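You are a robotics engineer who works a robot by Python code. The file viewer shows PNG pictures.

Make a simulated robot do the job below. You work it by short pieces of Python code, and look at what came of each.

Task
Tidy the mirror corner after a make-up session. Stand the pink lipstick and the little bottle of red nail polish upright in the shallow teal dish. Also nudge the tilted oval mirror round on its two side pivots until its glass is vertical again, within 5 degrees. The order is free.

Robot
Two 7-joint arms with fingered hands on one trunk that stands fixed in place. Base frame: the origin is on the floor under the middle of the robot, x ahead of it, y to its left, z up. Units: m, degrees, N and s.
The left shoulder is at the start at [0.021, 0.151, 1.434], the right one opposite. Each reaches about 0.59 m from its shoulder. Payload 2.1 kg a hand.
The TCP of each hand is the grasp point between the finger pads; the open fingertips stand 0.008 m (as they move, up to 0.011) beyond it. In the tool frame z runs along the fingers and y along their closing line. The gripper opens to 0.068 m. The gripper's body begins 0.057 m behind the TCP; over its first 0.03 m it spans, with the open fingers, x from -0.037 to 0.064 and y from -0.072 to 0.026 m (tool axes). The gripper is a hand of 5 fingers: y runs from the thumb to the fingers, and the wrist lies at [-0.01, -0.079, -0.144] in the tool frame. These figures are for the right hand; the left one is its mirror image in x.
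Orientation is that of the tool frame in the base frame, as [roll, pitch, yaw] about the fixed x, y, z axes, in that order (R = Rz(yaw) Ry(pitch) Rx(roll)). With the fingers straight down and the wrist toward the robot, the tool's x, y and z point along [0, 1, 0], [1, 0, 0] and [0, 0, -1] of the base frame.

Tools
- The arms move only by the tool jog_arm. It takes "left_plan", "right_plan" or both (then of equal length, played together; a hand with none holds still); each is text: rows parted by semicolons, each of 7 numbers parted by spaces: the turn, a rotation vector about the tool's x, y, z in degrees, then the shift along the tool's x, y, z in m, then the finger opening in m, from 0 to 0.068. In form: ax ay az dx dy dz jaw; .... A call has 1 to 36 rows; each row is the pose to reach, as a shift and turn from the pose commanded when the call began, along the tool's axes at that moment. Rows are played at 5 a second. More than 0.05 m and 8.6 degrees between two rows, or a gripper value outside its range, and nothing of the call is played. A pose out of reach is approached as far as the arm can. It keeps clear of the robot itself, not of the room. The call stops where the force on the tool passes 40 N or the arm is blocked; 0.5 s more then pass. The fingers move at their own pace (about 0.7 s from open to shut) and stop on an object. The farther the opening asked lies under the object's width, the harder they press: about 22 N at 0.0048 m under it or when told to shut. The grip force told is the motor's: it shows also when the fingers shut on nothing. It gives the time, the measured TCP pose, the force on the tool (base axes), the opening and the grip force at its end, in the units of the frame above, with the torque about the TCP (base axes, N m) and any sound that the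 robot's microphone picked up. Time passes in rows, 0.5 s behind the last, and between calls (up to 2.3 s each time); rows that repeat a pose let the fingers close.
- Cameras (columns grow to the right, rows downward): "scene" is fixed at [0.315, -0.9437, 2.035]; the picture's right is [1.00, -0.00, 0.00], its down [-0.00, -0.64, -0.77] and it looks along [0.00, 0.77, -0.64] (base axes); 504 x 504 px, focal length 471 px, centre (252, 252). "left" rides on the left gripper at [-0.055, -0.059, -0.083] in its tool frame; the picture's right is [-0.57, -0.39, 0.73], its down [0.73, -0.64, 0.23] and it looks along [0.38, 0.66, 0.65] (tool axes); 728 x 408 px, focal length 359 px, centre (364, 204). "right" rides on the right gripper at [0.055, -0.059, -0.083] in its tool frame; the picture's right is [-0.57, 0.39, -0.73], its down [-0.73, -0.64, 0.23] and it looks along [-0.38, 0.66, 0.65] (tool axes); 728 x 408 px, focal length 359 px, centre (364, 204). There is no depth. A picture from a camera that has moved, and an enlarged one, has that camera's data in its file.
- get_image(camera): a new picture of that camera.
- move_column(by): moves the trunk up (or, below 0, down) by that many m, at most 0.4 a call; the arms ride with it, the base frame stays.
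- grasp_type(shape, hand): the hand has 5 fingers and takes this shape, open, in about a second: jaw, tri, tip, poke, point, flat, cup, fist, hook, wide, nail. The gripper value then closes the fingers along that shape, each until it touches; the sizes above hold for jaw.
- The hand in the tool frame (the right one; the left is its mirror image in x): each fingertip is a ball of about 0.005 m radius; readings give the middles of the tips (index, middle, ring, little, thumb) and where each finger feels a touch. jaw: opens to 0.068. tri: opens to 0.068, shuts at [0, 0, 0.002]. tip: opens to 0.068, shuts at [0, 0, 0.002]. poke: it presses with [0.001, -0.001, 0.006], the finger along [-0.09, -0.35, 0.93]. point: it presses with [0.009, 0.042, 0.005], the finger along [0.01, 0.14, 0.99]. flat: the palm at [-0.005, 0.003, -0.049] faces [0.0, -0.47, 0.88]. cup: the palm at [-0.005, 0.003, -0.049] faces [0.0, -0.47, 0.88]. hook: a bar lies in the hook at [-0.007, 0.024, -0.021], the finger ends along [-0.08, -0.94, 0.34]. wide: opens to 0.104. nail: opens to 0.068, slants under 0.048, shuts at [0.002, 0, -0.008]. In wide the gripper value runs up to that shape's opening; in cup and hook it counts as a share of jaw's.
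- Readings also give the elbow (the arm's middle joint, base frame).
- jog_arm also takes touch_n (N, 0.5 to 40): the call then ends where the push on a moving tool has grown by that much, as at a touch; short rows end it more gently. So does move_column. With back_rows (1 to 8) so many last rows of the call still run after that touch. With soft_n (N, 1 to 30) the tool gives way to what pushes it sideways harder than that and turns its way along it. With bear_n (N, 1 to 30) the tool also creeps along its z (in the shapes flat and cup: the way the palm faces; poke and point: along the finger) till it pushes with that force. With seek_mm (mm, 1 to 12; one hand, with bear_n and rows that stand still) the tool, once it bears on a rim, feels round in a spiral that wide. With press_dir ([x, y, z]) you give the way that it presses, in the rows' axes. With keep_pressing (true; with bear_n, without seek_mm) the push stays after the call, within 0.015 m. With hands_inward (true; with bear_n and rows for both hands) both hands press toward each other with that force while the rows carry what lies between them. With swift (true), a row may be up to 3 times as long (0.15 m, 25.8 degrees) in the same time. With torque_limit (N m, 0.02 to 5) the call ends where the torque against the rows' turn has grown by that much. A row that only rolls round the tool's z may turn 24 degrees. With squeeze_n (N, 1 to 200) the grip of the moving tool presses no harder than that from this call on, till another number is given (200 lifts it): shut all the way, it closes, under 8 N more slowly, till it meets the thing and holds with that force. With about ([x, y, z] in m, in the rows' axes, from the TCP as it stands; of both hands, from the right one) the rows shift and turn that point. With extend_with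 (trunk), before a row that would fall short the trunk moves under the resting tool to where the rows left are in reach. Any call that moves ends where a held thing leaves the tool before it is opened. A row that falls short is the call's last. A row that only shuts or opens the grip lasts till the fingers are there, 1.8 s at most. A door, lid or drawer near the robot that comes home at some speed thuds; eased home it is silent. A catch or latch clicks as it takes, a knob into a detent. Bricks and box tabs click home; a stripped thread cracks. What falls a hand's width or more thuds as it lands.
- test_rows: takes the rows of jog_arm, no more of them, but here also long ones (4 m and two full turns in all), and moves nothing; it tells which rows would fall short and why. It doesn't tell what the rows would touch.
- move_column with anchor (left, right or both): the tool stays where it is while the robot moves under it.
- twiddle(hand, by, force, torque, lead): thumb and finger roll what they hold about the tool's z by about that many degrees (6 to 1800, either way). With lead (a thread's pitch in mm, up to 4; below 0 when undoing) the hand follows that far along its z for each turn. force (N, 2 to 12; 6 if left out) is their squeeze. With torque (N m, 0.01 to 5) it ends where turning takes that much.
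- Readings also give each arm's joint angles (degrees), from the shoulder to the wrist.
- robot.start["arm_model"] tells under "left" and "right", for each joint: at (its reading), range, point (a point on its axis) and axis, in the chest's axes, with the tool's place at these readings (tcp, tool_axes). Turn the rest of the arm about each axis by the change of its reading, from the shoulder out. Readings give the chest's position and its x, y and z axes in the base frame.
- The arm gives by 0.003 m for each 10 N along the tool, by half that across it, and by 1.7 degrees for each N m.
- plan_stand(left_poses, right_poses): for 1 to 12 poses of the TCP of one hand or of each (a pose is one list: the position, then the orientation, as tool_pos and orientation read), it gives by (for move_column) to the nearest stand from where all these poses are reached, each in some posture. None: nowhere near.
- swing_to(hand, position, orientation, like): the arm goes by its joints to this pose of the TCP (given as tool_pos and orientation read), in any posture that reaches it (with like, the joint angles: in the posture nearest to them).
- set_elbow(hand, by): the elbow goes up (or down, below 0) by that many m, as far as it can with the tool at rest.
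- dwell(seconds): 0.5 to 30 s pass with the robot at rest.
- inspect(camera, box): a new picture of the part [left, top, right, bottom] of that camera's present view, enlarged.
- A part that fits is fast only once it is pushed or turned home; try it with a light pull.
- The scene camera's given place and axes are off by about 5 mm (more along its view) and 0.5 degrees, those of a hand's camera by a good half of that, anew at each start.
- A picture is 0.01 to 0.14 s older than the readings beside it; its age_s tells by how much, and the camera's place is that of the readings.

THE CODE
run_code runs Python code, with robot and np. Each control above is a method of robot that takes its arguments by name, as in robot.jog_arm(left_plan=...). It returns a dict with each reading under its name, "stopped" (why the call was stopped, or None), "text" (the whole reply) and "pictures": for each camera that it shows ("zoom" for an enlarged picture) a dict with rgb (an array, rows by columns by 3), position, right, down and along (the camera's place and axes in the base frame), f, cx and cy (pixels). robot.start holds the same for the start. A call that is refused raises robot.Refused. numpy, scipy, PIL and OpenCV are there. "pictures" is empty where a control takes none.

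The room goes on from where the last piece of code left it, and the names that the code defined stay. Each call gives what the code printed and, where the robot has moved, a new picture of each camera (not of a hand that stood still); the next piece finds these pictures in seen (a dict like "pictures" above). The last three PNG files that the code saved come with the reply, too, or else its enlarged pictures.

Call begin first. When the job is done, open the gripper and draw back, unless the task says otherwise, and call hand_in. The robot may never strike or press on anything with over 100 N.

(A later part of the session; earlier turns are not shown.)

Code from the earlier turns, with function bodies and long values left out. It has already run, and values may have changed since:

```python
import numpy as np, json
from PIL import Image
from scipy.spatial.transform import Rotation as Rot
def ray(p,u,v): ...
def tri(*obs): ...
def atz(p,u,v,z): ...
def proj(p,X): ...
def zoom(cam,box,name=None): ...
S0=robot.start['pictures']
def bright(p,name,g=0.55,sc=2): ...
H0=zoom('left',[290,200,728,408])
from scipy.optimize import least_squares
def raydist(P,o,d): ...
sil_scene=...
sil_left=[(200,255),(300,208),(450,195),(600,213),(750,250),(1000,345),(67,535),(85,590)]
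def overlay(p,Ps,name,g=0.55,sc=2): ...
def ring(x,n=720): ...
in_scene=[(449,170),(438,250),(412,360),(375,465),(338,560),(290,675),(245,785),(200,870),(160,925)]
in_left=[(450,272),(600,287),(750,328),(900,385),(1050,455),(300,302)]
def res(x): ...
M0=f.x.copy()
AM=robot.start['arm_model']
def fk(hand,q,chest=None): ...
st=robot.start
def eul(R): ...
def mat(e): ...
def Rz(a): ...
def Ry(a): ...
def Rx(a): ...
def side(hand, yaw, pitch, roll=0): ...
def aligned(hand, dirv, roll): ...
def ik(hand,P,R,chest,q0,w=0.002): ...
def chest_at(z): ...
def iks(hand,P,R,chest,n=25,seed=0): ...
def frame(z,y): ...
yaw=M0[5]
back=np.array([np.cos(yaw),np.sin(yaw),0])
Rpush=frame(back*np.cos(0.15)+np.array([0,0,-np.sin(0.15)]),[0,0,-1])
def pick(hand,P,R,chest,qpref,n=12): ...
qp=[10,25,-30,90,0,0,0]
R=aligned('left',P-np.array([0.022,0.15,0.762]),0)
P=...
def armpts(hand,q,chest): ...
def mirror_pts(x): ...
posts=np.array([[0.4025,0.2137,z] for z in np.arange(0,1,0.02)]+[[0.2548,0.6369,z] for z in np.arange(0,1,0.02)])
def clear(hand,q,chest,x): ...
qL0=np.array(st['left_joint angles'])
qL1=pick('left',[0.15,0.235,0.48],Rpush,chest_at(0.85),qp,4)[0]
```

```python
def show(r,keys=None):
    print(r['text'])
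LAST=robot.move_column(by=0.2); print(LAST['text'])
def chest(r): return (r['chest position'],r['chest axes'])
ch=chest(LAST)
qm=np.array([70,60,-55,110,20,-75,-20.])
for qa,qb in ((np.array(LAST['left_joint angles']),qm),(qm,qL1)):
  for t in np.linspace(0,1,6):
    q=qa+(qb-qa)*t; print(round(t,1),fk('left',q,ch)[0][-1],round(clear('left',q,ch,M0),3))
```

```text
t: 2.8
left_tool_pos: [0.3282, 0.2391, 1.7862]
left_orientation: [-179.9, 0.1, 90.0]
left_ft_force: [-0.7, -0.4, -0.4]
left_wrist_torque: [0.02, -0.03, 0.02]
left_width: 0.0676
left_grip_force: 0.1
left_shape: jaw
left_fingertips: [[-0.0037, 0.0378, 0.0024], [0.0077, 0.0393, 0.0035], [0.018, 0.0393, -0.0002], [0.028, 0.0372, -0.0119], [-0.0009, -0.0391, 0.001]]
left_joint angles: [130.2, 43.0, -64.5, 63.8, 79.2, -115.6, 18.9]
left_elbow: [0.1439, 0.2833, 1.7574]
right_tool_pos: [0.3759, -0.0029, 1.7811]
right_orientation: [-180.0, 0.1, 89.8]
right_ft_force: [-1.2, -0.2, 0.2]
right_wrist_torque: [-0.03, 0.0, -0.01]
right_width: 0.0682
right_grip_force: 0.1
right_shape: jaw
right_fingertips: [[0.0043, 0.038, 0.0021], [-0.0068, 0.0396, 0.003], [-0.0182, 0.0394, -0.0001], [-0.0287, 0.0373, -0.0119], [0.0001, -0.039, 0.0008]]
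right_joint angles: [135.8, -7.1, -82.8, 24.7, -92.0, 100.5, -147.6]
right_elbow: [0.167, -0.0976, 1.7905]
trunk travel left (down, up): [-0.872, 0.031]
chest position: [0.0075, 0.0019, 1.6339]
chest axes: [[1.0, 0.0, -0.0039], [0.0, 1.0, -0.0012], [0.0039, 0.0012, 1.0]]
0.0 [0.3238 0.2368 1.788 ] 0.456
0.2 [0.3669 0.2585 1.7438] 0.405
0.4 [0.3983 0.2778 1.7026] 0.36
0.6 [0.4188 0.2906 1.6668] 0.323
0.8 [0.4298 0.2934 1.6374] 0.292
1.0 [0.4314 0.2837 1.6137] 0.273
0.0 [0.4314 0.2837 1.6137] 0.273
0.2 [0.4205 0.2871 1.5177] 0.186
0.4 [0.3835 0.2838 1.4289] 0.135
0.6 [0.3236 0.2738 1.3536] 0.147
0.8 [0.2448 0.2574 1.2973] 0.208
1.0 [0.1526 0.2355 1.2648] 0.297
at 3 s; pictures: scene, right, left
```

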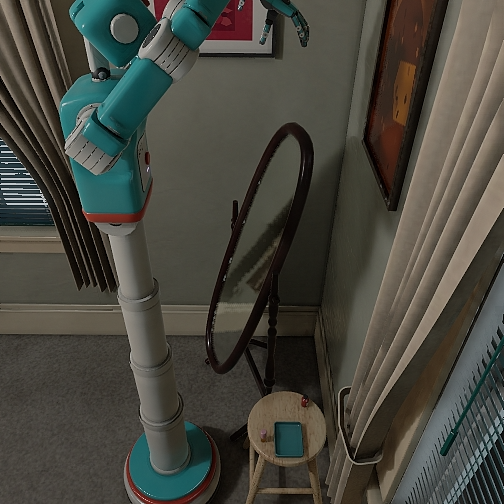

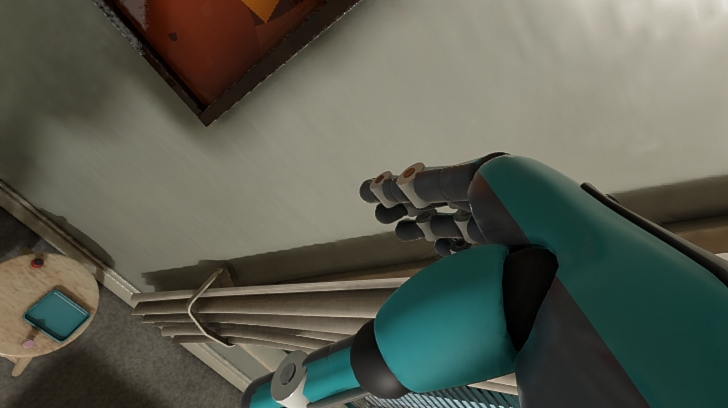

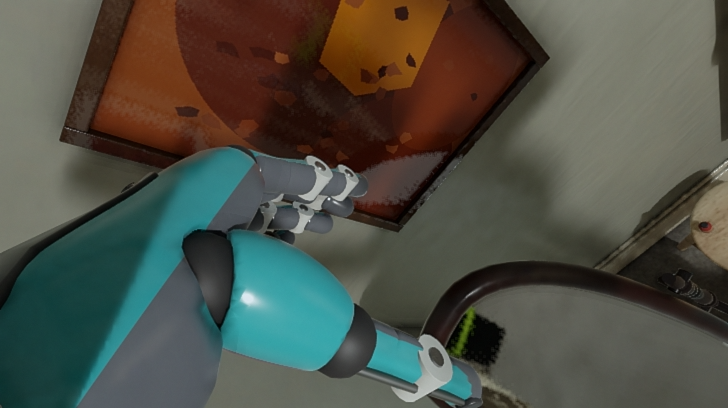

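```python
G1=zoom('scene',[180,115,450,385]); L1=seen['left']
def swing(hand,q):
    global LAST
    p,R=fk(hand,q,chest(LAST))
    LAST=robot.swing_to(hand=hand,position=p[-1].tolist(),orientation=eul(R),like=[float(v) for v in q])
    brief(LAST,hand)
def brief(r,hand):
    print(r['stopped'],'pos',r[hand+'_tool_pos'],'ori',r[hand+'_orientation'],'F',r[hand+'_ft_force'],'w',r[hand+'_width'],'gf',r[hand+'_grip_force'],'q',r[hand+'_joint angles'],'elb',r[hand+'_elbow'],'chest',r['chest position'])
swing('left',qm)
L2=robot.get_image(camera='left')['pictures']['left']
swing('left',(qm+qL1)/2)
L3=robot.get_image(camera='left')['pictures']['left']
swing('left',qL1)
overlay(L2,[(ring(M0),(255,255,0))],'a',sc=1.5);overlay(L3,[(ring(M0),(255,255,0))],'b',sc=1.5);overlay(G1,[(ring(M0),(255,255,0))],'c')
```

```text
None pos [0.432, 0.2833, 1.6137] ori [-162.9, -72.9, 41.5] F [-0.4, 0.2, 0.4] w 0.0676 gf 0.1 q [69.5, 60.1, -54.3, 111.7, 19.8, -76.3, -20.0] elb [0.1445, 0.3316, 1.6032] chest [0.0057, 0.003, 1.635]
None pos [0.3544, 0.2801, 1.3904] ori [-89.5, -38.6, -41.1] F [-1.2, 0.2, -1.0] w 0.0676 gf 0.1 q [19.0, 58.1, -52.0, 113.6, -14.7, -68.6, -43.2] elb [0.0789, 0.3274, 1.515] chest [0.0056, 0.002, 1.6352]
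None pos [0.1497, 0.235, 1.2659] ori [-98.3, -0.2, -72.3] F [0.0, -0.7, 0.1] w 0.0676 gf 0.1 q [-30.8, 54.9, -49.6, 114.3, -48.7, -60.9, -66.7] elb [-0.0357, 0.3191, 1.5042] chest [0.0048, 0.0023, 1.6339]
at 10 s; pictures: scene, left, a.png, b.png, c.png
```

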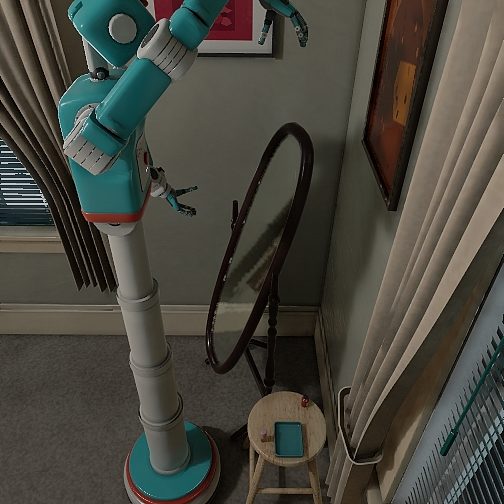

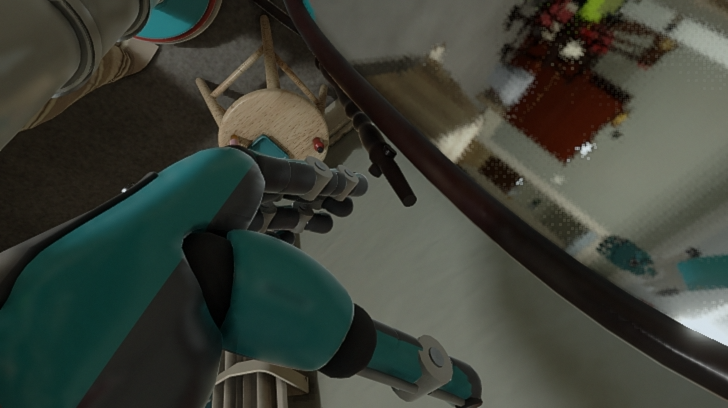

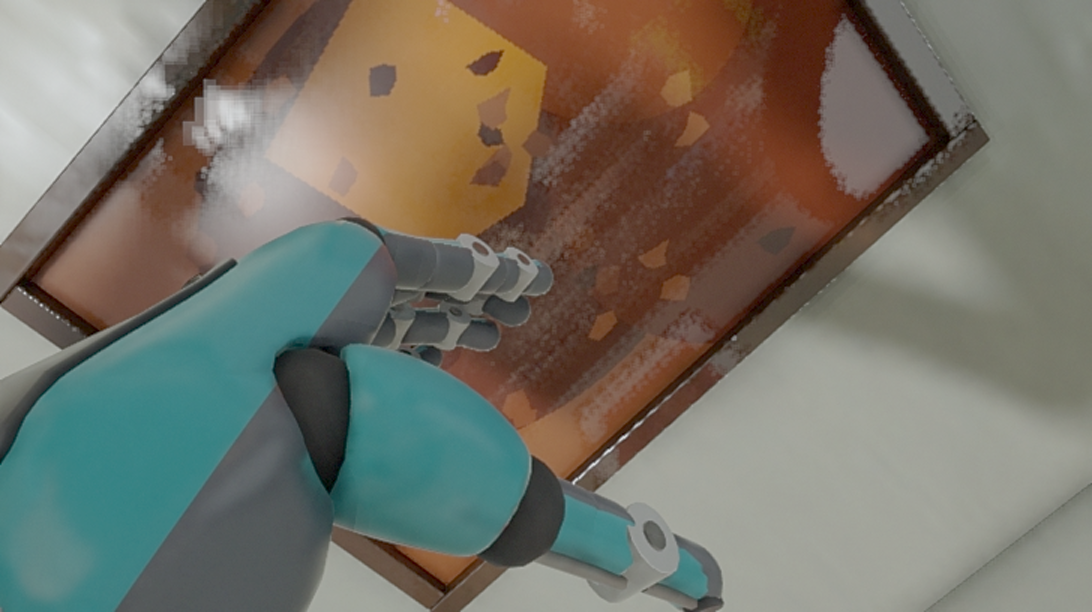

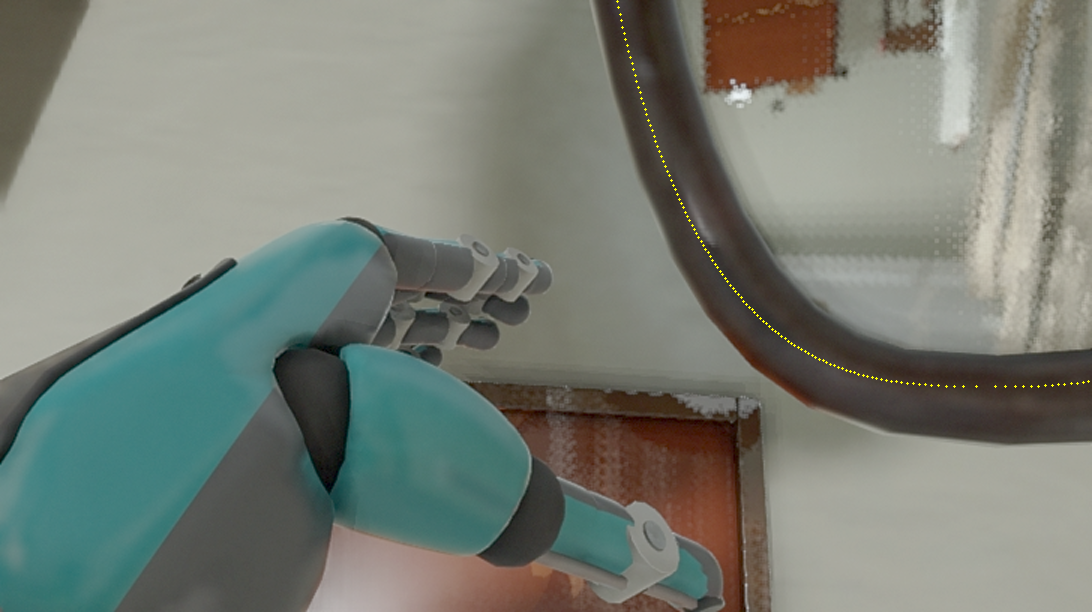

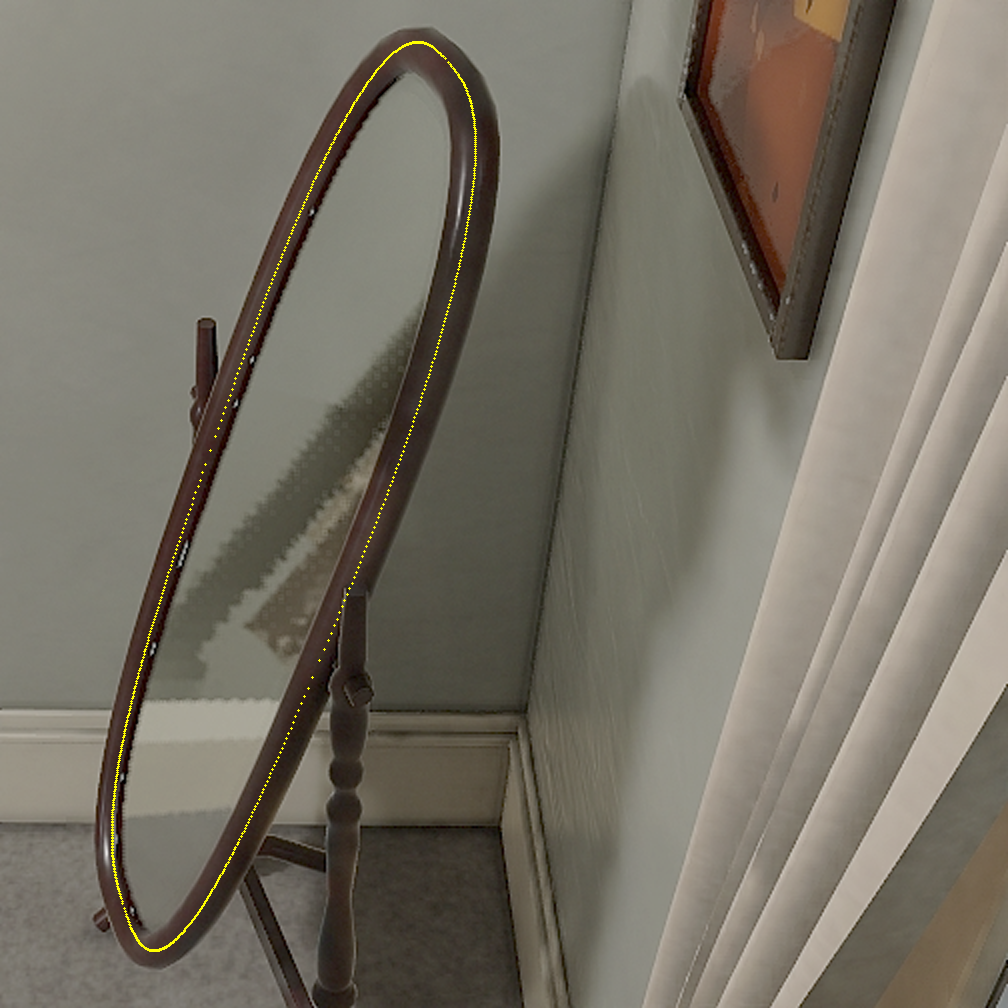

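```python
L4=seen['left']
Rdown=mat([180,0,90])
qpR=[10,25,30,90,0,0,0]
for P in ([0.30,-0.17,0.68],[0.363,-0.079,0.49],[0.45,-0.10,0.49]):
  for yw in (0,25):
    for q in pick('right',P,Rz(yw)@Rdown,chest_at(0.80),qpR,6): print(P,yw,q.round(0),fk('right',q,chest_at(0.8))[0][3].round(2))
```

```text
[0.3, -0.17, 0.68] 0 [  41.   53.  -23.  137.   52. -105.   50.] [ 0.13 -0.32  0.71]
[0.3, -0.17, 0.68] 0 [-37. 117.  37. 137.  65. -59.  78.] [ 0.11 -0.34  0.88]
[0.3, -0.17, 0.68] 0 [ -35.  118.   36.  137. -115.   58. -102.] [ 0.11 -0.34  0.88]
[0.3, -0.17, 0.68] 25 [ 32.  49.  -8. 131.  63. -99.  19.] [ 0.12 -0.31  0.69]
[0.3, -0.17, 0.68] 25 [ -32.  111.   32.  131. -100.   45. -143.] [ 0.09 -0.35  0.87]
[0.363, -0.079, 0.49] 0 [ 12.  -4. -12.  97.  -9. -73.  12.] [ 0.09 -0.13  0.59]
[0.363, -0.079, 0.49] 25 [ 14.  -3.  -4.  95.  11. -74. -21.] [ 0.1  -0.14  0.59]
[0.45, -0.1, 0.49] 0 [ 36.  -6.  -3.  60.  -7. -59.   6.] [ 0.17 -0.13  0.64]
[0.45, -0.1, 0.49] 25 [ 40.  -4.   6.  54.  11. -61. -32.] [ 0.18 -0.14  0.65]
at 10 s; pictures: none, as the robot has not moved
```

```python
print('tieback',tri((S0['scene'],340,393),(S0['right'],229,305)), 'curtain hem',atz(S0['right'],152,293,0.05))
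ch=chest(LAST)
qR0=np.array(LAST['right_joint angles'])
qR1=pick('right',[0.34,-0.16,0.62],Rz(15)@Rdown,chest_at(0.80),[10,40,30,90,0,0,0],4)[0]; print(qR1)
qRm=np.array([85,25,-25,105,-45,20,-75.])
for qa,qb in ((qR0,qRm),(qRm,qR1)):
  for t in np.linspace(0,1,6):
    q=qa+(qb-qa)*t; L=armpts('right',q,ch); print(round(t,1),fk('right',q,ch)[0][-1],'maxx',(L[:,0]+L[:,3]).max().round(3),round(clear('right',q,ch,M0),3))
```

```text
tieback (array([ 0.5577, -0.2198,  0.9438]), [0.0051, 0.0051]) curtain hem [ 0.7083 -0.269   0.05  ]
[ 24.7847  30.6068  -9.6375 121.3663  36.1626 -97.7503  12.6169]
0.0 [ 0.37   -0.0053  1.783 ] maxx 0.435 0.578
0.2 [0.3689 0.0713 1.7685] maxx 0.437 0.513
0.4 [0.333  0.1147 1.7992] maxx 0.403 0.508
0.6 [0.2889 0.1032 1.8586] maxx 0.358 0.558
0.8 [0.2503 0.0419 1.9151] maxx 0.33 0.635
1.0 [ 0.2163 -0.0434  1.9458] maxx 0.3 0.656
0.0 [ 0.2163 -0.0434  1.9458] maxx 0.3 0.656
0.2 [ 0.303  -0.1102  1.9306] maxx 0.363 0.642
0.4 [ 0.3955 -0.1587  1.8472] maxx 0.408 0.633
0.6 [ 0.4451 -0.177   1.7118] maxx 0.466 0.577
0.8 [ 0.4242 -0.1714  1.5668] maxx 0.469 0.54
1.0 [ 0.3392 -0.1593  1.4565] maxx 0.405 0.503
at 10 s; pictures: none, as the robot has not moved
```

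```python
swing('right',qRm); swing('right',qR1)
LAST=robot.move_column(by=-0.35); brief(LAST,'left'); brief(LAST,'right')
L5=robot.get_image(camera='left')['pictures']['left']
overlay(L5,[(ring(M0),(255,255,0))],'a',sc=1.5)
```

```text
Traceback (most recent call last):
  File "code15", line 1, in <module>
    swing('right',qRm); swing('right',qR1)
    ~~~~~^^^^^^^^^^^^^
  File "code12", line 5, in swing
    LAST=robot.swing_to(hand=hand,position=p[-1].tolist(),orientation=eul(R),like=[float(v) for v in q])
Refused: it found no way there; nothing moved
at 10 s; pictures: scene
```

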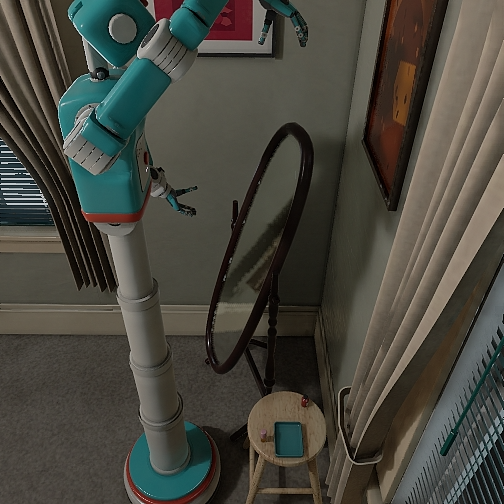

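```python
def sim(hand,qs,n=5,x=None):
  for qa,qb in zip(qs[:-1],qs[1:]):
    for t in np.linspace(0,1,n):
      q=qa+(qb-qa)*t; L=armpts(hand,q,chest(LAST)); print(round(t,2),fk(hand,q,chest(LAST))[0][-1],'maxx',(L[:,0]+L[:,3]).max().round(3),'clr',round(clear(hand,q,chest(LAST),M0 if x is None else x),3))
qa=np.array([105,25,-60,60,-70,60,-110.]); qb=np.array([65,30,-30,100,-20,-20,-50.])
sim('right',[qR0,qa,qb,qR1])
```

```text
0.0 [ 0.37   -0.0053  1.783 ] maxx 0.435 clr 0.578
0.25 [0.3937 0.0118 1.7658] maxx 0.46 clr 0.55
0.5 [0.4073 0.0216 1.7614] maxx 0.474 clr 0.535
0.75 [0.4148 0.0188 1.7688] maxx 0.481 clr 0.536
1.0 [0.4183 0.0007 1.7839] maxx 0.483 clr 0.551
0.0 [0.4183 0.0007 1.7839] maxx 0.483 clr 0.551
0.25 [0.4036 0.0117 1.8282] maxx 0.465 clr 0.557
0.5 [ 0.4018 -0.0222  1.862 ] maxx 0.452 clr 0.588
0.75 [ 0.4162 -0.0805  1.8636] maxx 0.451 clr 0.613
1.0 [ 0.4358 -0.1381  1.8268] maxx 0.459 clr 0.611
0.0 [ 0.4358 -0.1381  1.8268] maxx 0.459 clr 0.611
0.25 [ 0.4661 -0.1714  1.734 ] maxx 0.488 clr 0.586
0.5 [ 0.4612 -0.1802  1.6258] maxx 0.494 clr 0.547
0.75 [ 0.4161 -0.1718  1.5272] maxx 0.468 clr 0.53
1.0 [ 0.3392 -0.1593  1.4565] maxx 0.405 clr 0.503
at 10 s; pictures: none, as the robot has not moved
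```

```python
swing('right',qa); swing('right',qb); swing('right',qR1)
LAST=robot.move_column(by=-0.35); brief(LAST,'left'); brief(LAST,'right')
L5=robot.get_image(camera='left')['pictures']['left']
overlay(L5,[(ring(M0),(255,255,0))],'a',sc=1.5)
```

```text
None pos [0.4195, -0.0003, 1.7831] ori [-138.8, -72.0, 55.7] F [-0.1, -0.7, -0.9] w 0.0682 gf 0.2 q [142.7, 19.0, -142.4, 62.0, 24.4, 44.4, -153.2] elb [0.1645, -0.2052, 1.7884] chest [0.0046, 0.0019, 1.6337]
Traceback (most recent call last):
  File "code17", line 1, in <module>
    swing('right',qa); swing('right',qb); swing('right',qR1)
                       ~~~~~^^^^^^^^^^^^
  File "code12", line 5, in swing
    LAST=robot.swing_to(hand=hand,position=p[-1].tolist(),orientation=eul(R),like=[float(v) for v in q])
Refused: it found no way there; nothing moved
at 13 s; pictures: scene, right
```

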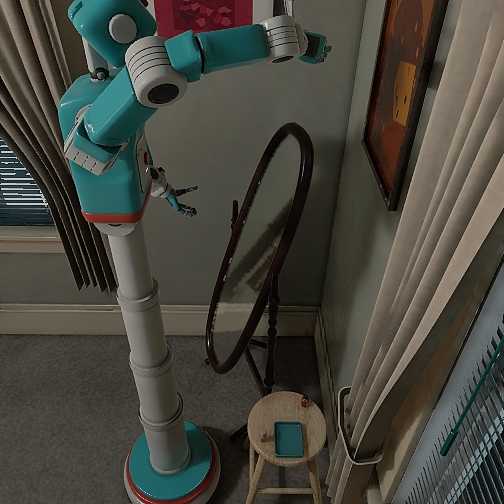

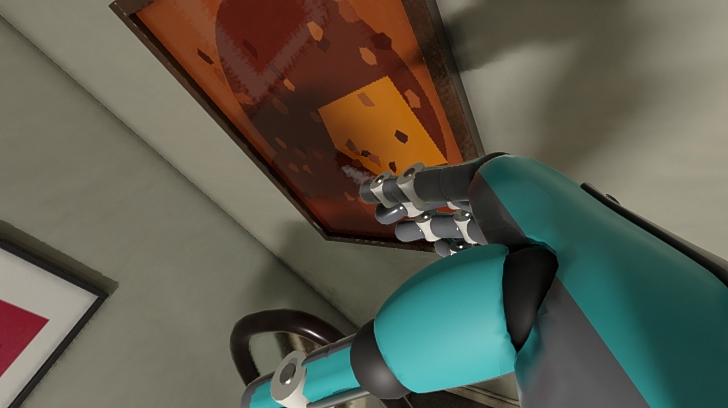

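```python
from scipy.spatial.transform import Slerp
def pose(hand,r=None):
    r=r or LAST; return np.array(r[hand+'_tool_pos']),mat(r[hand+'_orientation'])
CMD={}; JAW={'left':0.068,'right':0.068}
def rows(hand,wps,step=0.025,astep=7,jaw=None,hold=0,base=None):
    p0,R0=base or CMD.get(hand) or pose(hand)
    jaw=JAW[hand] if jaw is None else jaw
    out=[];pa,Ra=p0,R0
    for pb,Rb in wps:
        pb=np.array(pb,float); Rb=Ra if Rb is None else Rb
        rv=Rot.from_matrix(Ra.T@Rb).as_rotvec()
        n=max(1,int(np.ceil(max(np.linalg.norm(pb-pa)/step,np.degrees(np.linalg.norm(rv))/astep)-1e-6)))
        for i in range(1,n+1):
            p=pa+(pb-pa)*i/n; R=Ra@Rot.from_rotvec(rv*i/n).as_matrix()
            out.append(np.r_[Rot.from_matrix(R0.T@R).as_rotvec(degrees=True),R0.T@(p-p0),jaw])
        pa,Ra=pb,Rb
    out+=[out[-1]]*hold
    return '; '.join(' '.join('%.5f'%v for v in o) for o in out),(pa,Ra),len(out)
def test(hand,wps,**k):
    s,e,n=rows(hand,wps,**k); r=robot.test_rows(**{hand+'_plan':s}); print(n,'rows:',r['text']); return r
def go(hand,wps,step=0.025,astep=7,jaw=None,hold=0,quiet=False,**kw):
    global LAST
    s,e,n=rows(hand,wps,step,astep,jaw,hold)
    LAST=robot.jog_arm(**{hand+'_plan':s},**kw)
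    if jaw is not None: JAW[hand]=jaw
    if not quiet: brief(LAST,hand)
    extra=[l for l in LAST['text'].split('\n') if not (l.startswith('left_') or l.startswith('right_') or l.startswith('chest') or l.startswith('trunk') or l.startswith('t:')) or 'touch' in l]
    if extra: print(extra)
    return LAST
LAST=robot.dwell(seconds=0.5)
test('right',[([0.36,-0.12,1.6],Rz(15)@Ry(-40)@Rdown),([0.34,-0.16,1.455],Rz(15)@Rdown)])
```

```text
20 rows: every row is in reach
right fingertips at the last pose, as now bent (base frame): [[0.376, -0.143, 1.453], [0.38, -0.154, 1.452], [0.383, -0.164, 1.455], [0.383, -0.175, 1.468], [0.303, -0.167, 1.454]]
at 14 s; pictures: scene
```

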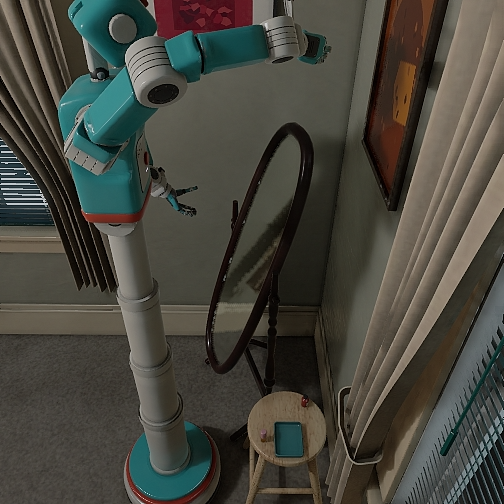

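```python
go('right',[([0.36,-0.12,1.6],Rz(15)@Ry(-40)@Rdown),([0.34,-0.16,1.455],Rz(15)@Rdown)])
```

```text
None pos [0.3434, -0.1573, 1.4525] ori [179.7, -0.2, 104.9] F [0.4, 0.1, -0.4] w 0.0682 gf 0.1 q [109.6, 62.1, -122.7, 121.5, -123.3, 47.7, -120.6] elb [0.1408, -0.3322, 1.6602] chest [0.0028, -0.0007, 1.6309]
["right joints allow a turn about the tool's z of: [320.0, -20.0]"]
at 19 s; pictures: scene, right
```

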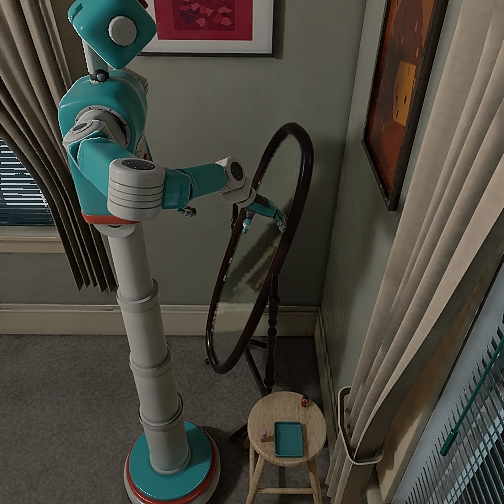

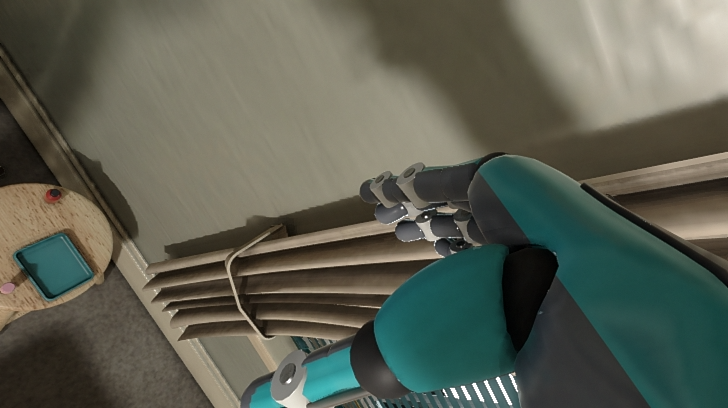

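```python
LAST=robot.move_column(by=-0.35); brief(LAST,'left'); brief(LAST,'right')
L5=robot.get_image(camera='left')['pictures']['left']
LAST=robot.move_column(by=-0.30); brief(LAST,'left'); brief(LAST,'right')
L6=robot.get_image(camera='left')['pictures']['left']
overlay(L5,[(ring(M0),(255,255,0))],'a',sc=1.5);overlay(L6,[(ring(M0),(255,255,0))],'b',sc=1.5)
```

```text
None pos [0.1506, 0.2349, 0.9187] ori [-98.1, -0.2, -72.5] F [0.5, -0.5, -0.2] w 0.0676 gf 0.1 q [-34.6, 53.0, -43.8, 114.7, -50.5, -58.4, -68.4] elb [-0.046, 0.3129, 1.1565] chest [0.0093, -0.0, 1.2844]
None pos [0.3402, -0.1582, 1.1063] ori [179.6, -0.2, 104.9] F [-0.7, 0.1, -0.4] w 0.0682 gf 0.1 q [76.0, 67.2, -81.4, 124.1, -125.5, 61.6, -130.9] elb [0.1349, -0.3418, 1.2577] chest [0.0093, -0.0, 1.2844]
None pos [0.1499, 0.2337, 0.6167] ori [-98.2, -0.1, -72.4] F [-0.6, -0.4, 0.8] w 0.0676 gf 0.1 q [-37.6, 50.0, -37.6, 114.6, -58.2, -55.9, -66.2] elb [-0.0405, 0.3072, 0.8627] chest [0.0372, -0.0005, 0.9865]
None pos [0.3382, -0.158, 0.8051] ori [179.7, -0.2, 105.0] F [-0.1, -0.6, 1.0] w 0.0682 gf 0.1 q [61.0, 69.7, -58.0, 132.9, -128.5, 68.9, -131.9] elb [0.1395, -0.3468, 0.9353] chest [0.0372, -0.0005, 0.9865]
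at 28 s; pictures: scene, right, left, a.png, b.png
```

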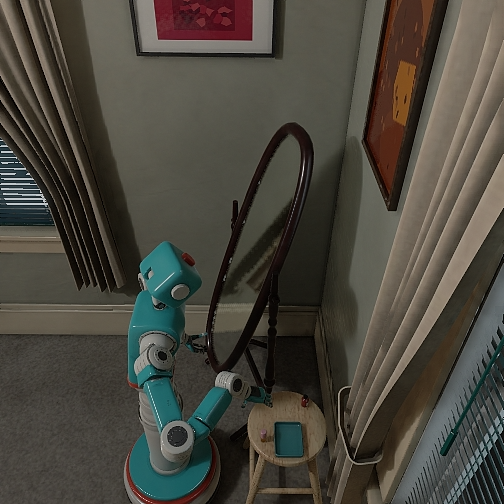

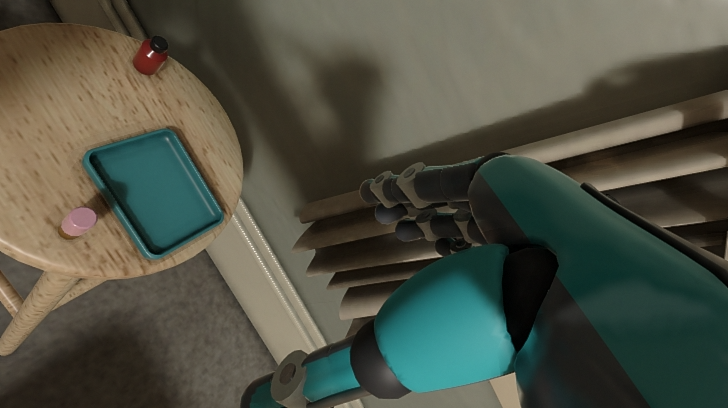

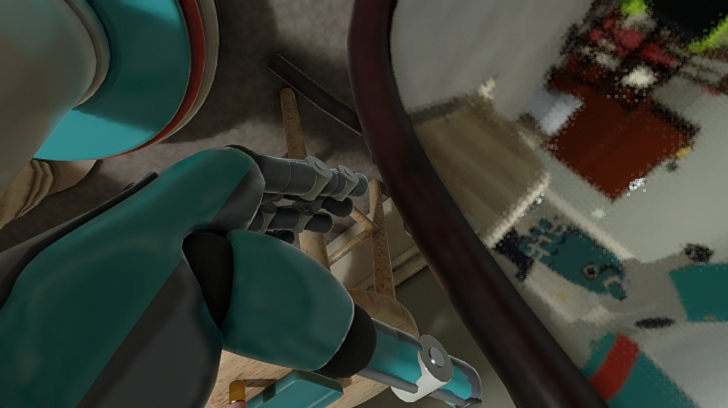

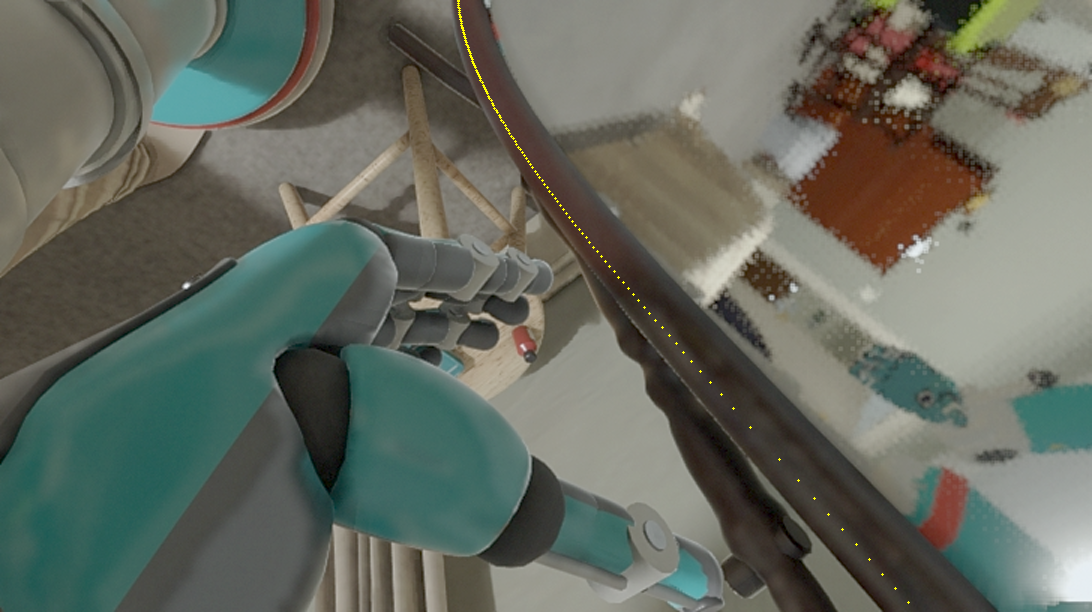

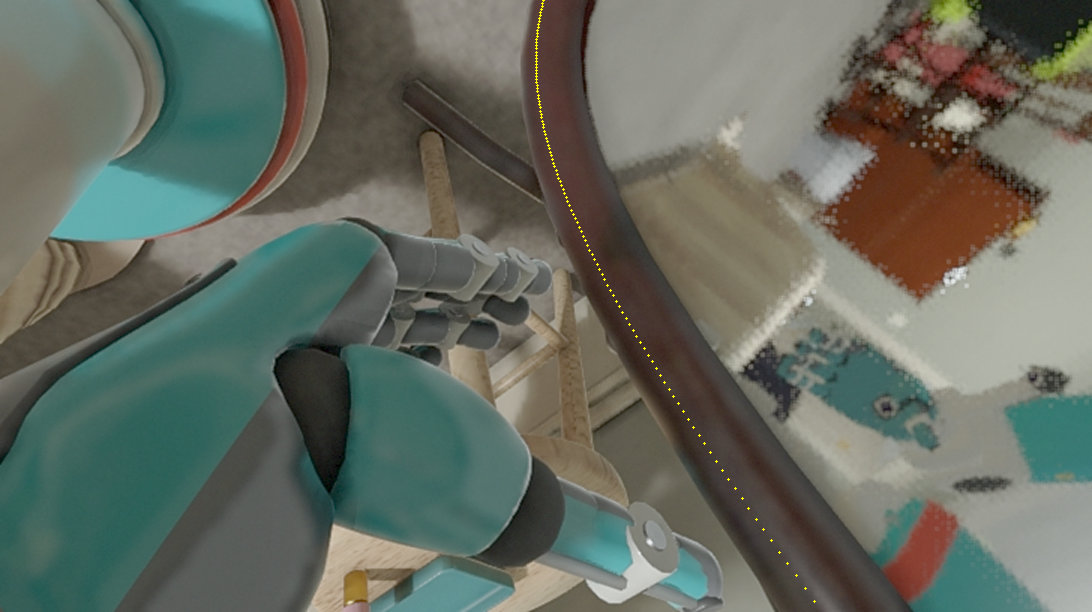

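```python
print(LAST['chest axes'],LAST['trunk travel left (down, up)'])
R6=seen['right']
sil3=[(592,5),(615,110),(650,210),(705,310),(760,372),(880,428),(1030,443),(682,10),(708,130),(760,235),(820,305),(920,350),(1030,355)]
sil5=[(456,20),(478,100),(530,190),(600,285),(700,405),(800,530),(860,600),(520,90),(590,190),(700,305),(800,412),(900,515),(980,598)]
sil6=[(523,70),(535,170),(570,265),(640,390),(720,515),(770,600),(590,110),(620,190),(680,290),(760,410),(840,520),(900,595)]
silG=sil_scene+in_scene+[(420,27)]
obs=[ray(G1,u/2,v/2) for u,v in silG]+[ray(H0,u/1.5,v/1.5) for u,v in sil_left+in_left]
for p_,ss in ((L3,sil3),(L5,sil5),(L6,sil6)): obs+=[ray(p_,u/1.5,v/1.5) for u,v in ss]
def res(x):
    P=ring(x); return np.array([raydist(P,o,d)-x[7] for o,d in obs])
f=least_squares(res,M0,loss='soft_l1',f_scale=0.003)
print(f.x,np.degrees(f.x[5:7]),f.fun)
M1=f.x.copy()
overlay(L6,[(ring(M1),(255,255,0))],'a',sc=1.5)
Z1=zoom('right',[30,20,270,270],'b')
```

```text
[[0.9881, 0.0, -0.154], [0.0, 1.0, 0.0001], [0.154, -0.0001, 0.9881]] [-0.222, 0.681]
[0.3137 0.4319 0.8407 0.1818 0.5506 0.3045 0.3193 0.0206 2.6958] [17.4439 18.2944] [-0.002  -0.0006 -0.0015 -0.0002 -0.0006  0.004   0.0021 -0.0006  0.0048
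  0.0088  0.0049  0.0001  0.0029  0.0034  0.0004 -0.0008  0.0028  0.0023
 -0.0094  0.0015 -0.     -0.0024 -0.0005  0.0005  0.0016 -0.0004  0.0017
  0.0006 -0.0124  0.0029  0.0052  0.0041  0.0035  0.0054  0.0117 -0.0046
 -0.0043 -0.0048 -0.0035 -0.0007  0.0014  0.0042 -0.0019 -0.0022 -0.0004
  0.0003  0.001   0.002  -0.0002 -0.0001  0.0046 -0.0001  0.0004  0.0003
 -0.0009 -0.0021 -0.0081 -0.0028 -0.0019 -0.0015 -0.002   0.0008  0.0008
 -0.0004 -0.0013  0.0022  0.0007  0.0004 -0.0005 -0.0057 -0.0015 -0.0005
 -0.0022 -0.0032 -0.0014 -0.0003 -0.0005  0.0009 -0.0002 -0.0013 -0.0012]
at 28 s; pictures: a.png, b.png
```

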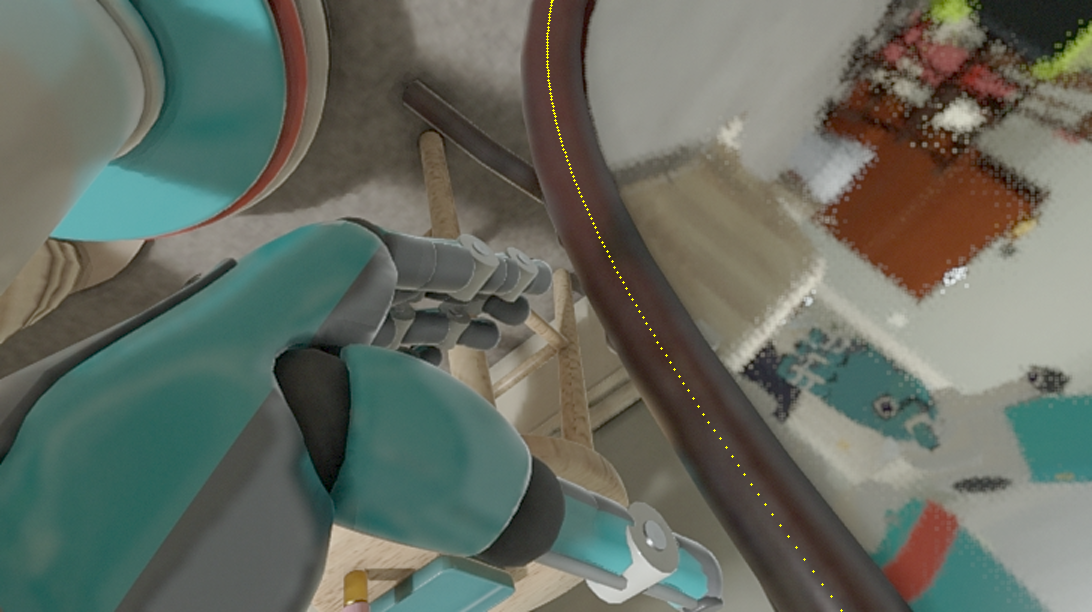

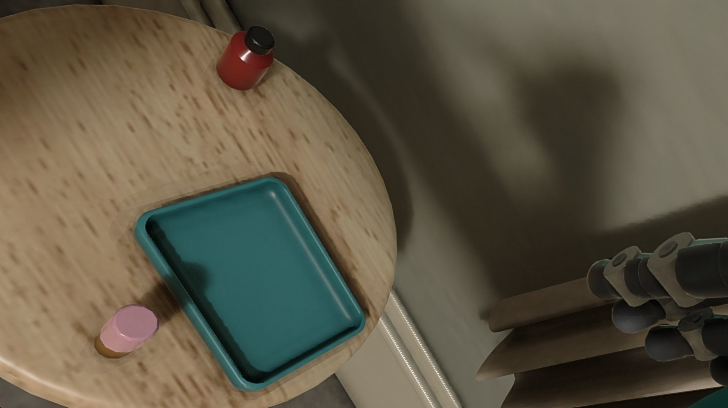

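```python
yaw=M1[5]; back=np.array([np.cos(yaw),np.sin(yaw),0]); axm=np.array([-np.sin(yaw),np.cos(yaw),0]); Z=np.array([0,0,1.])
def upv(t): return np.cos(t)*Z+np.sin(t)*back
def nv(t): return np.cos(t)*back-np.sin(t)*Z
piv=M1[:3]+0.042*upv(M1[6])
def tipat(tdeg,gap=0.0):
    t=np.radians(tdeg); return piv-0.43*upv(t)-(0.1515-0.002)*axm-(0.0206+0.008+gap)*nv(t)
print(piv,tipat(18.3,0.03),tipat(18.3),tipat(0))
def Rp(tdeg): return frame(nv(np.radians(tdeg)),-Z)
p,R=pose('left')
go('left',[(p,R)],jaw=0.0,hold=3,squeeze_n=10)
LAST=robot.move_column(by=-0.11); brief(LAST,'left'); brief(LAST,'right'); print(LAST['chest axes'])
test('left',[(tipat(18.3,0.03),Rp(12)),(tipat(18.3),Rp(12)),(tipat(9),Rp(9)),(tipat(0),Rp(6))])
go('left',[(tipat(18.3,0.03),Rp(12))],step=0.01)
print(LAST['left_fingertips'])
```

```text
[0.3263 0.4359 0.8805] [0.1893 0.2361 0.4907] [0.2164 0.2447 0.4813] [0.3439 0.2847 0.4505]
None pos [0.1508, 0.2356, 0.6166] ori [-98.3, -0.1, -72.4] F [1.0, -0.4, -0.7] w 0.0001 gf 9.9 q [-37.5, 50.1, -37.6, 114.3, -58.1, -55.6, -66.2] elb [-0.0428, 0.3096, 0.8652] chest [0.0373, -0.0005, 0.9865]
["left joints allow a turn about the tool's z of: [90.0, -150.0]"]
None pos [0.1505, 0.2351, 0.507] ori [-98.5, -0.1, -72.3] F [0.2, 0.0, -0.3] w 0.0001 gf 9.7 q [-40.7, 45.7, -30.6, 114.0, -63.7, -51.3, -66.0] elb [-0.0459, 0.3006, 0.7592] chest [0.0552, 0.0002, 0.8764]
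None pos [0.3394, -0.1558, 0.6959] ori [179.9, -0.3, 105.0] F [0.7, -0.6, 0.1] w 0.0682 gf 0.0 q [54.1, 70.3, -45.9, 138.2, -129.5, 72.6, -131.9] elb [0.1447, -0.3501, 0.8172] chest [0.0552, 0.0002, 0.8764]
[[0.9721, 0.0, -0.2346], [0.0, 1.0, 0.0001], [0.2346, -0.0001, 0.9721]]
10 rows: every row is in reach
left fingertips at the last pose, as now bent (base frame): [[0.346, 0.288, 0.451], [0.35, 0.278, 0.448], [0.35, 0.267, 0.45], [0.345, 0.256, 0.449], [0.345, 0.283, 0.449]]
None pos [0.1904, 0.2367, 0.4893] ori [-101.7, -0.1, -72.9] F [-0.8, 0.3, 0.9] w 0.0001 gf 10.6 q [-29.8, 45.6, -31.5, 111.5, -48.3, -48.2, -77.0] elb [-0.0245, 0.2941, 0.7387] chest [0.0556, 0.0002, 0.8763]
["left joints allow a turn about the tool's z of: [60.0, -30.0]"]
[[-0.0028, -0.0009, 0.0021], [0.0076, 0.0017, 0.0026], [0.0178, 0.0012, 0.0001], [0.0276, 0.0018, -0.008], [0.0017, 0.002, -0.0005]]
at 36 s; pictures: scene, right, left
```

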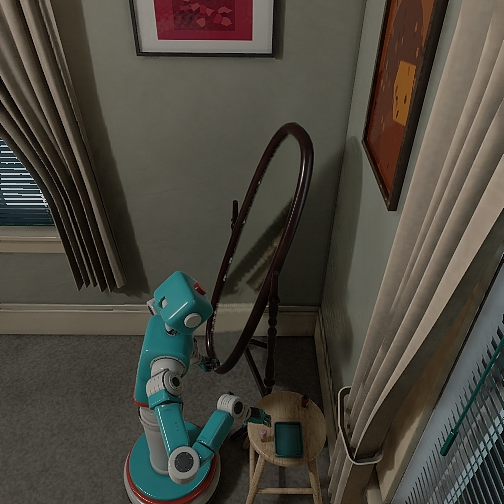

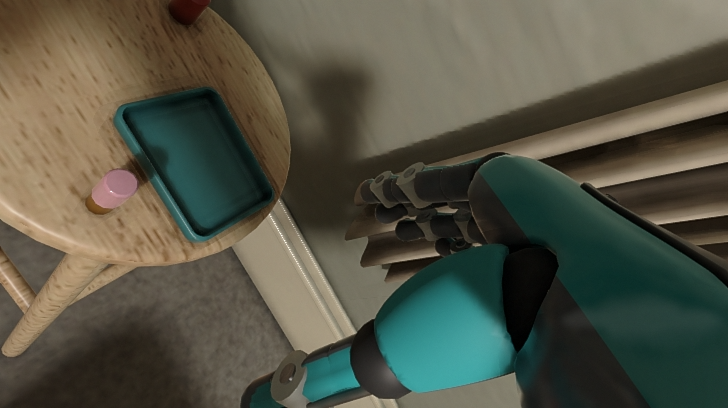

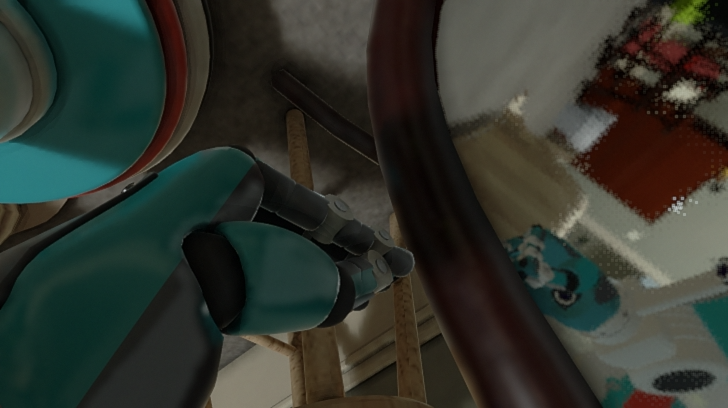

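```python
L7=seen['left']; R7=seen['right']
overlay(L7,[(ring(M1),(255,255,0)),(np.array([tipat(18.3,-0.008)]),(255,0,0))],'a',sc=1.5)
go('left',[(tipat(18.3,-0.008),Rp(12))],step=0.003,touch_n=2)
p,R=pose('left'); print('gap from model',(tipat(18.3)-p)@nv(np.radians(18.3)))
```

```text
None pos [0.2228, 0.2467, 0.4786] ori [-102.3, 0.1, -72.4] F [-0.3, 0.2, 0.5] w 0.0001 gf 10.9 q [-21.8, 45.9, -31.9, 107.4, -39.7, -46.1, -81.7] elb [-0.0039, 0.2977, 0.7262] chest [0.0557, 0.0002, 0.8763]
["left joints allow a turn about the tool's z of: [60.0, -130.0]"]
gap from model -0.007185728095192999
at 39 s; pictures: scene, left, a.png
```

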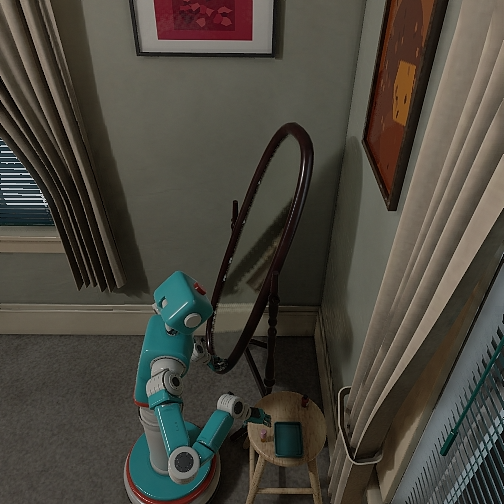

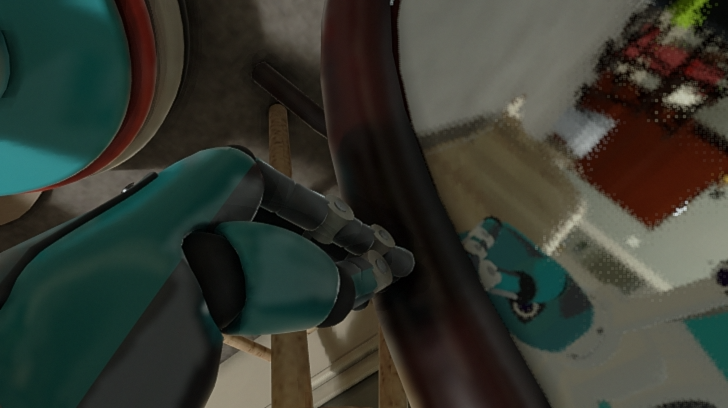

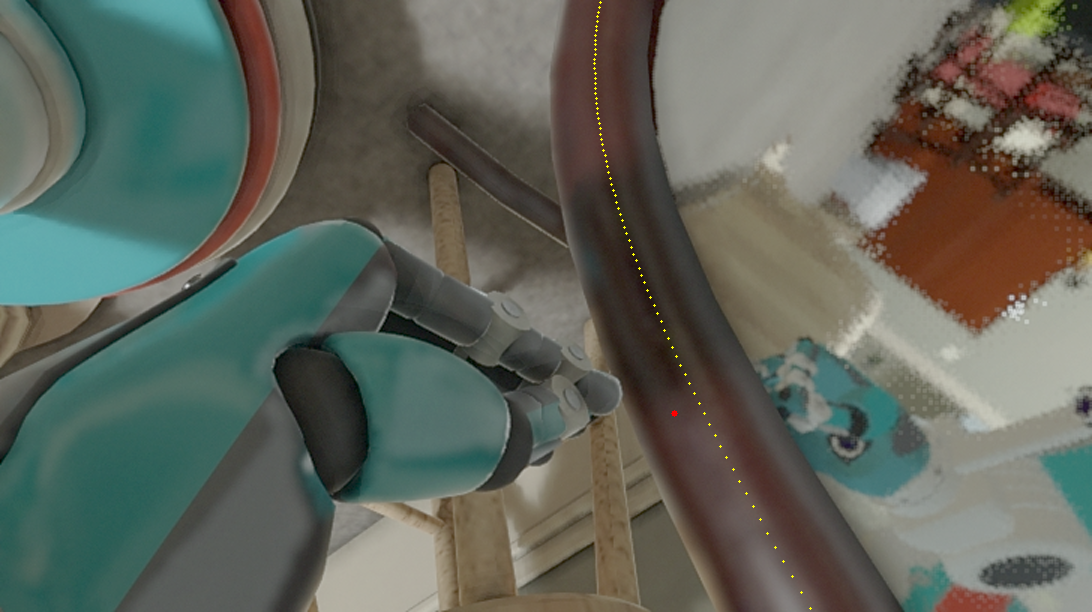

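```python
print([l for l in LAST['text'].split('\n') if 'touch' in l or 'feel' in l]); print(LAST.keys())
L8=seen['left']
G2=zoom('scene',[180,115,450,385]); overlay(G2,[(ring(M1),(255,255,0))],'a')
overlay(L8,[(ring(M1),(255,255,0))],'b',sc=1.5)
d=np.abs(G2['rgb'].astype(int)-G1['rgb']).max(2); Image.fromarray(np.clip(d*5,0,255).astype(np.uint8)).save('c.png')
```

```text
[]
dict_keys(['stopped', 'text', 't', 'left_tool_pos', 'left_orientation', 'left_ft_force', 'left_wrist_torque', 'left_width', 'left_grip_force', 'left_shape', 'left_fingertips', 'left_joint angles', 'left_elbow', 'right_tool_pos', 'right_orientation', 'right_ft_force', 'right_wrist_torque', 'right_width', 'right_grip_force', 'right_shape', 'right_fingertips', 'right_joint angles', 'right_elbow', "left joints allow a turn about the tool's z of", 'trunk travel left (down, up)', 'chest position', 'chest axes', 'pictures'])
at 39 s; pictures: a.png, b.png, c.png
```

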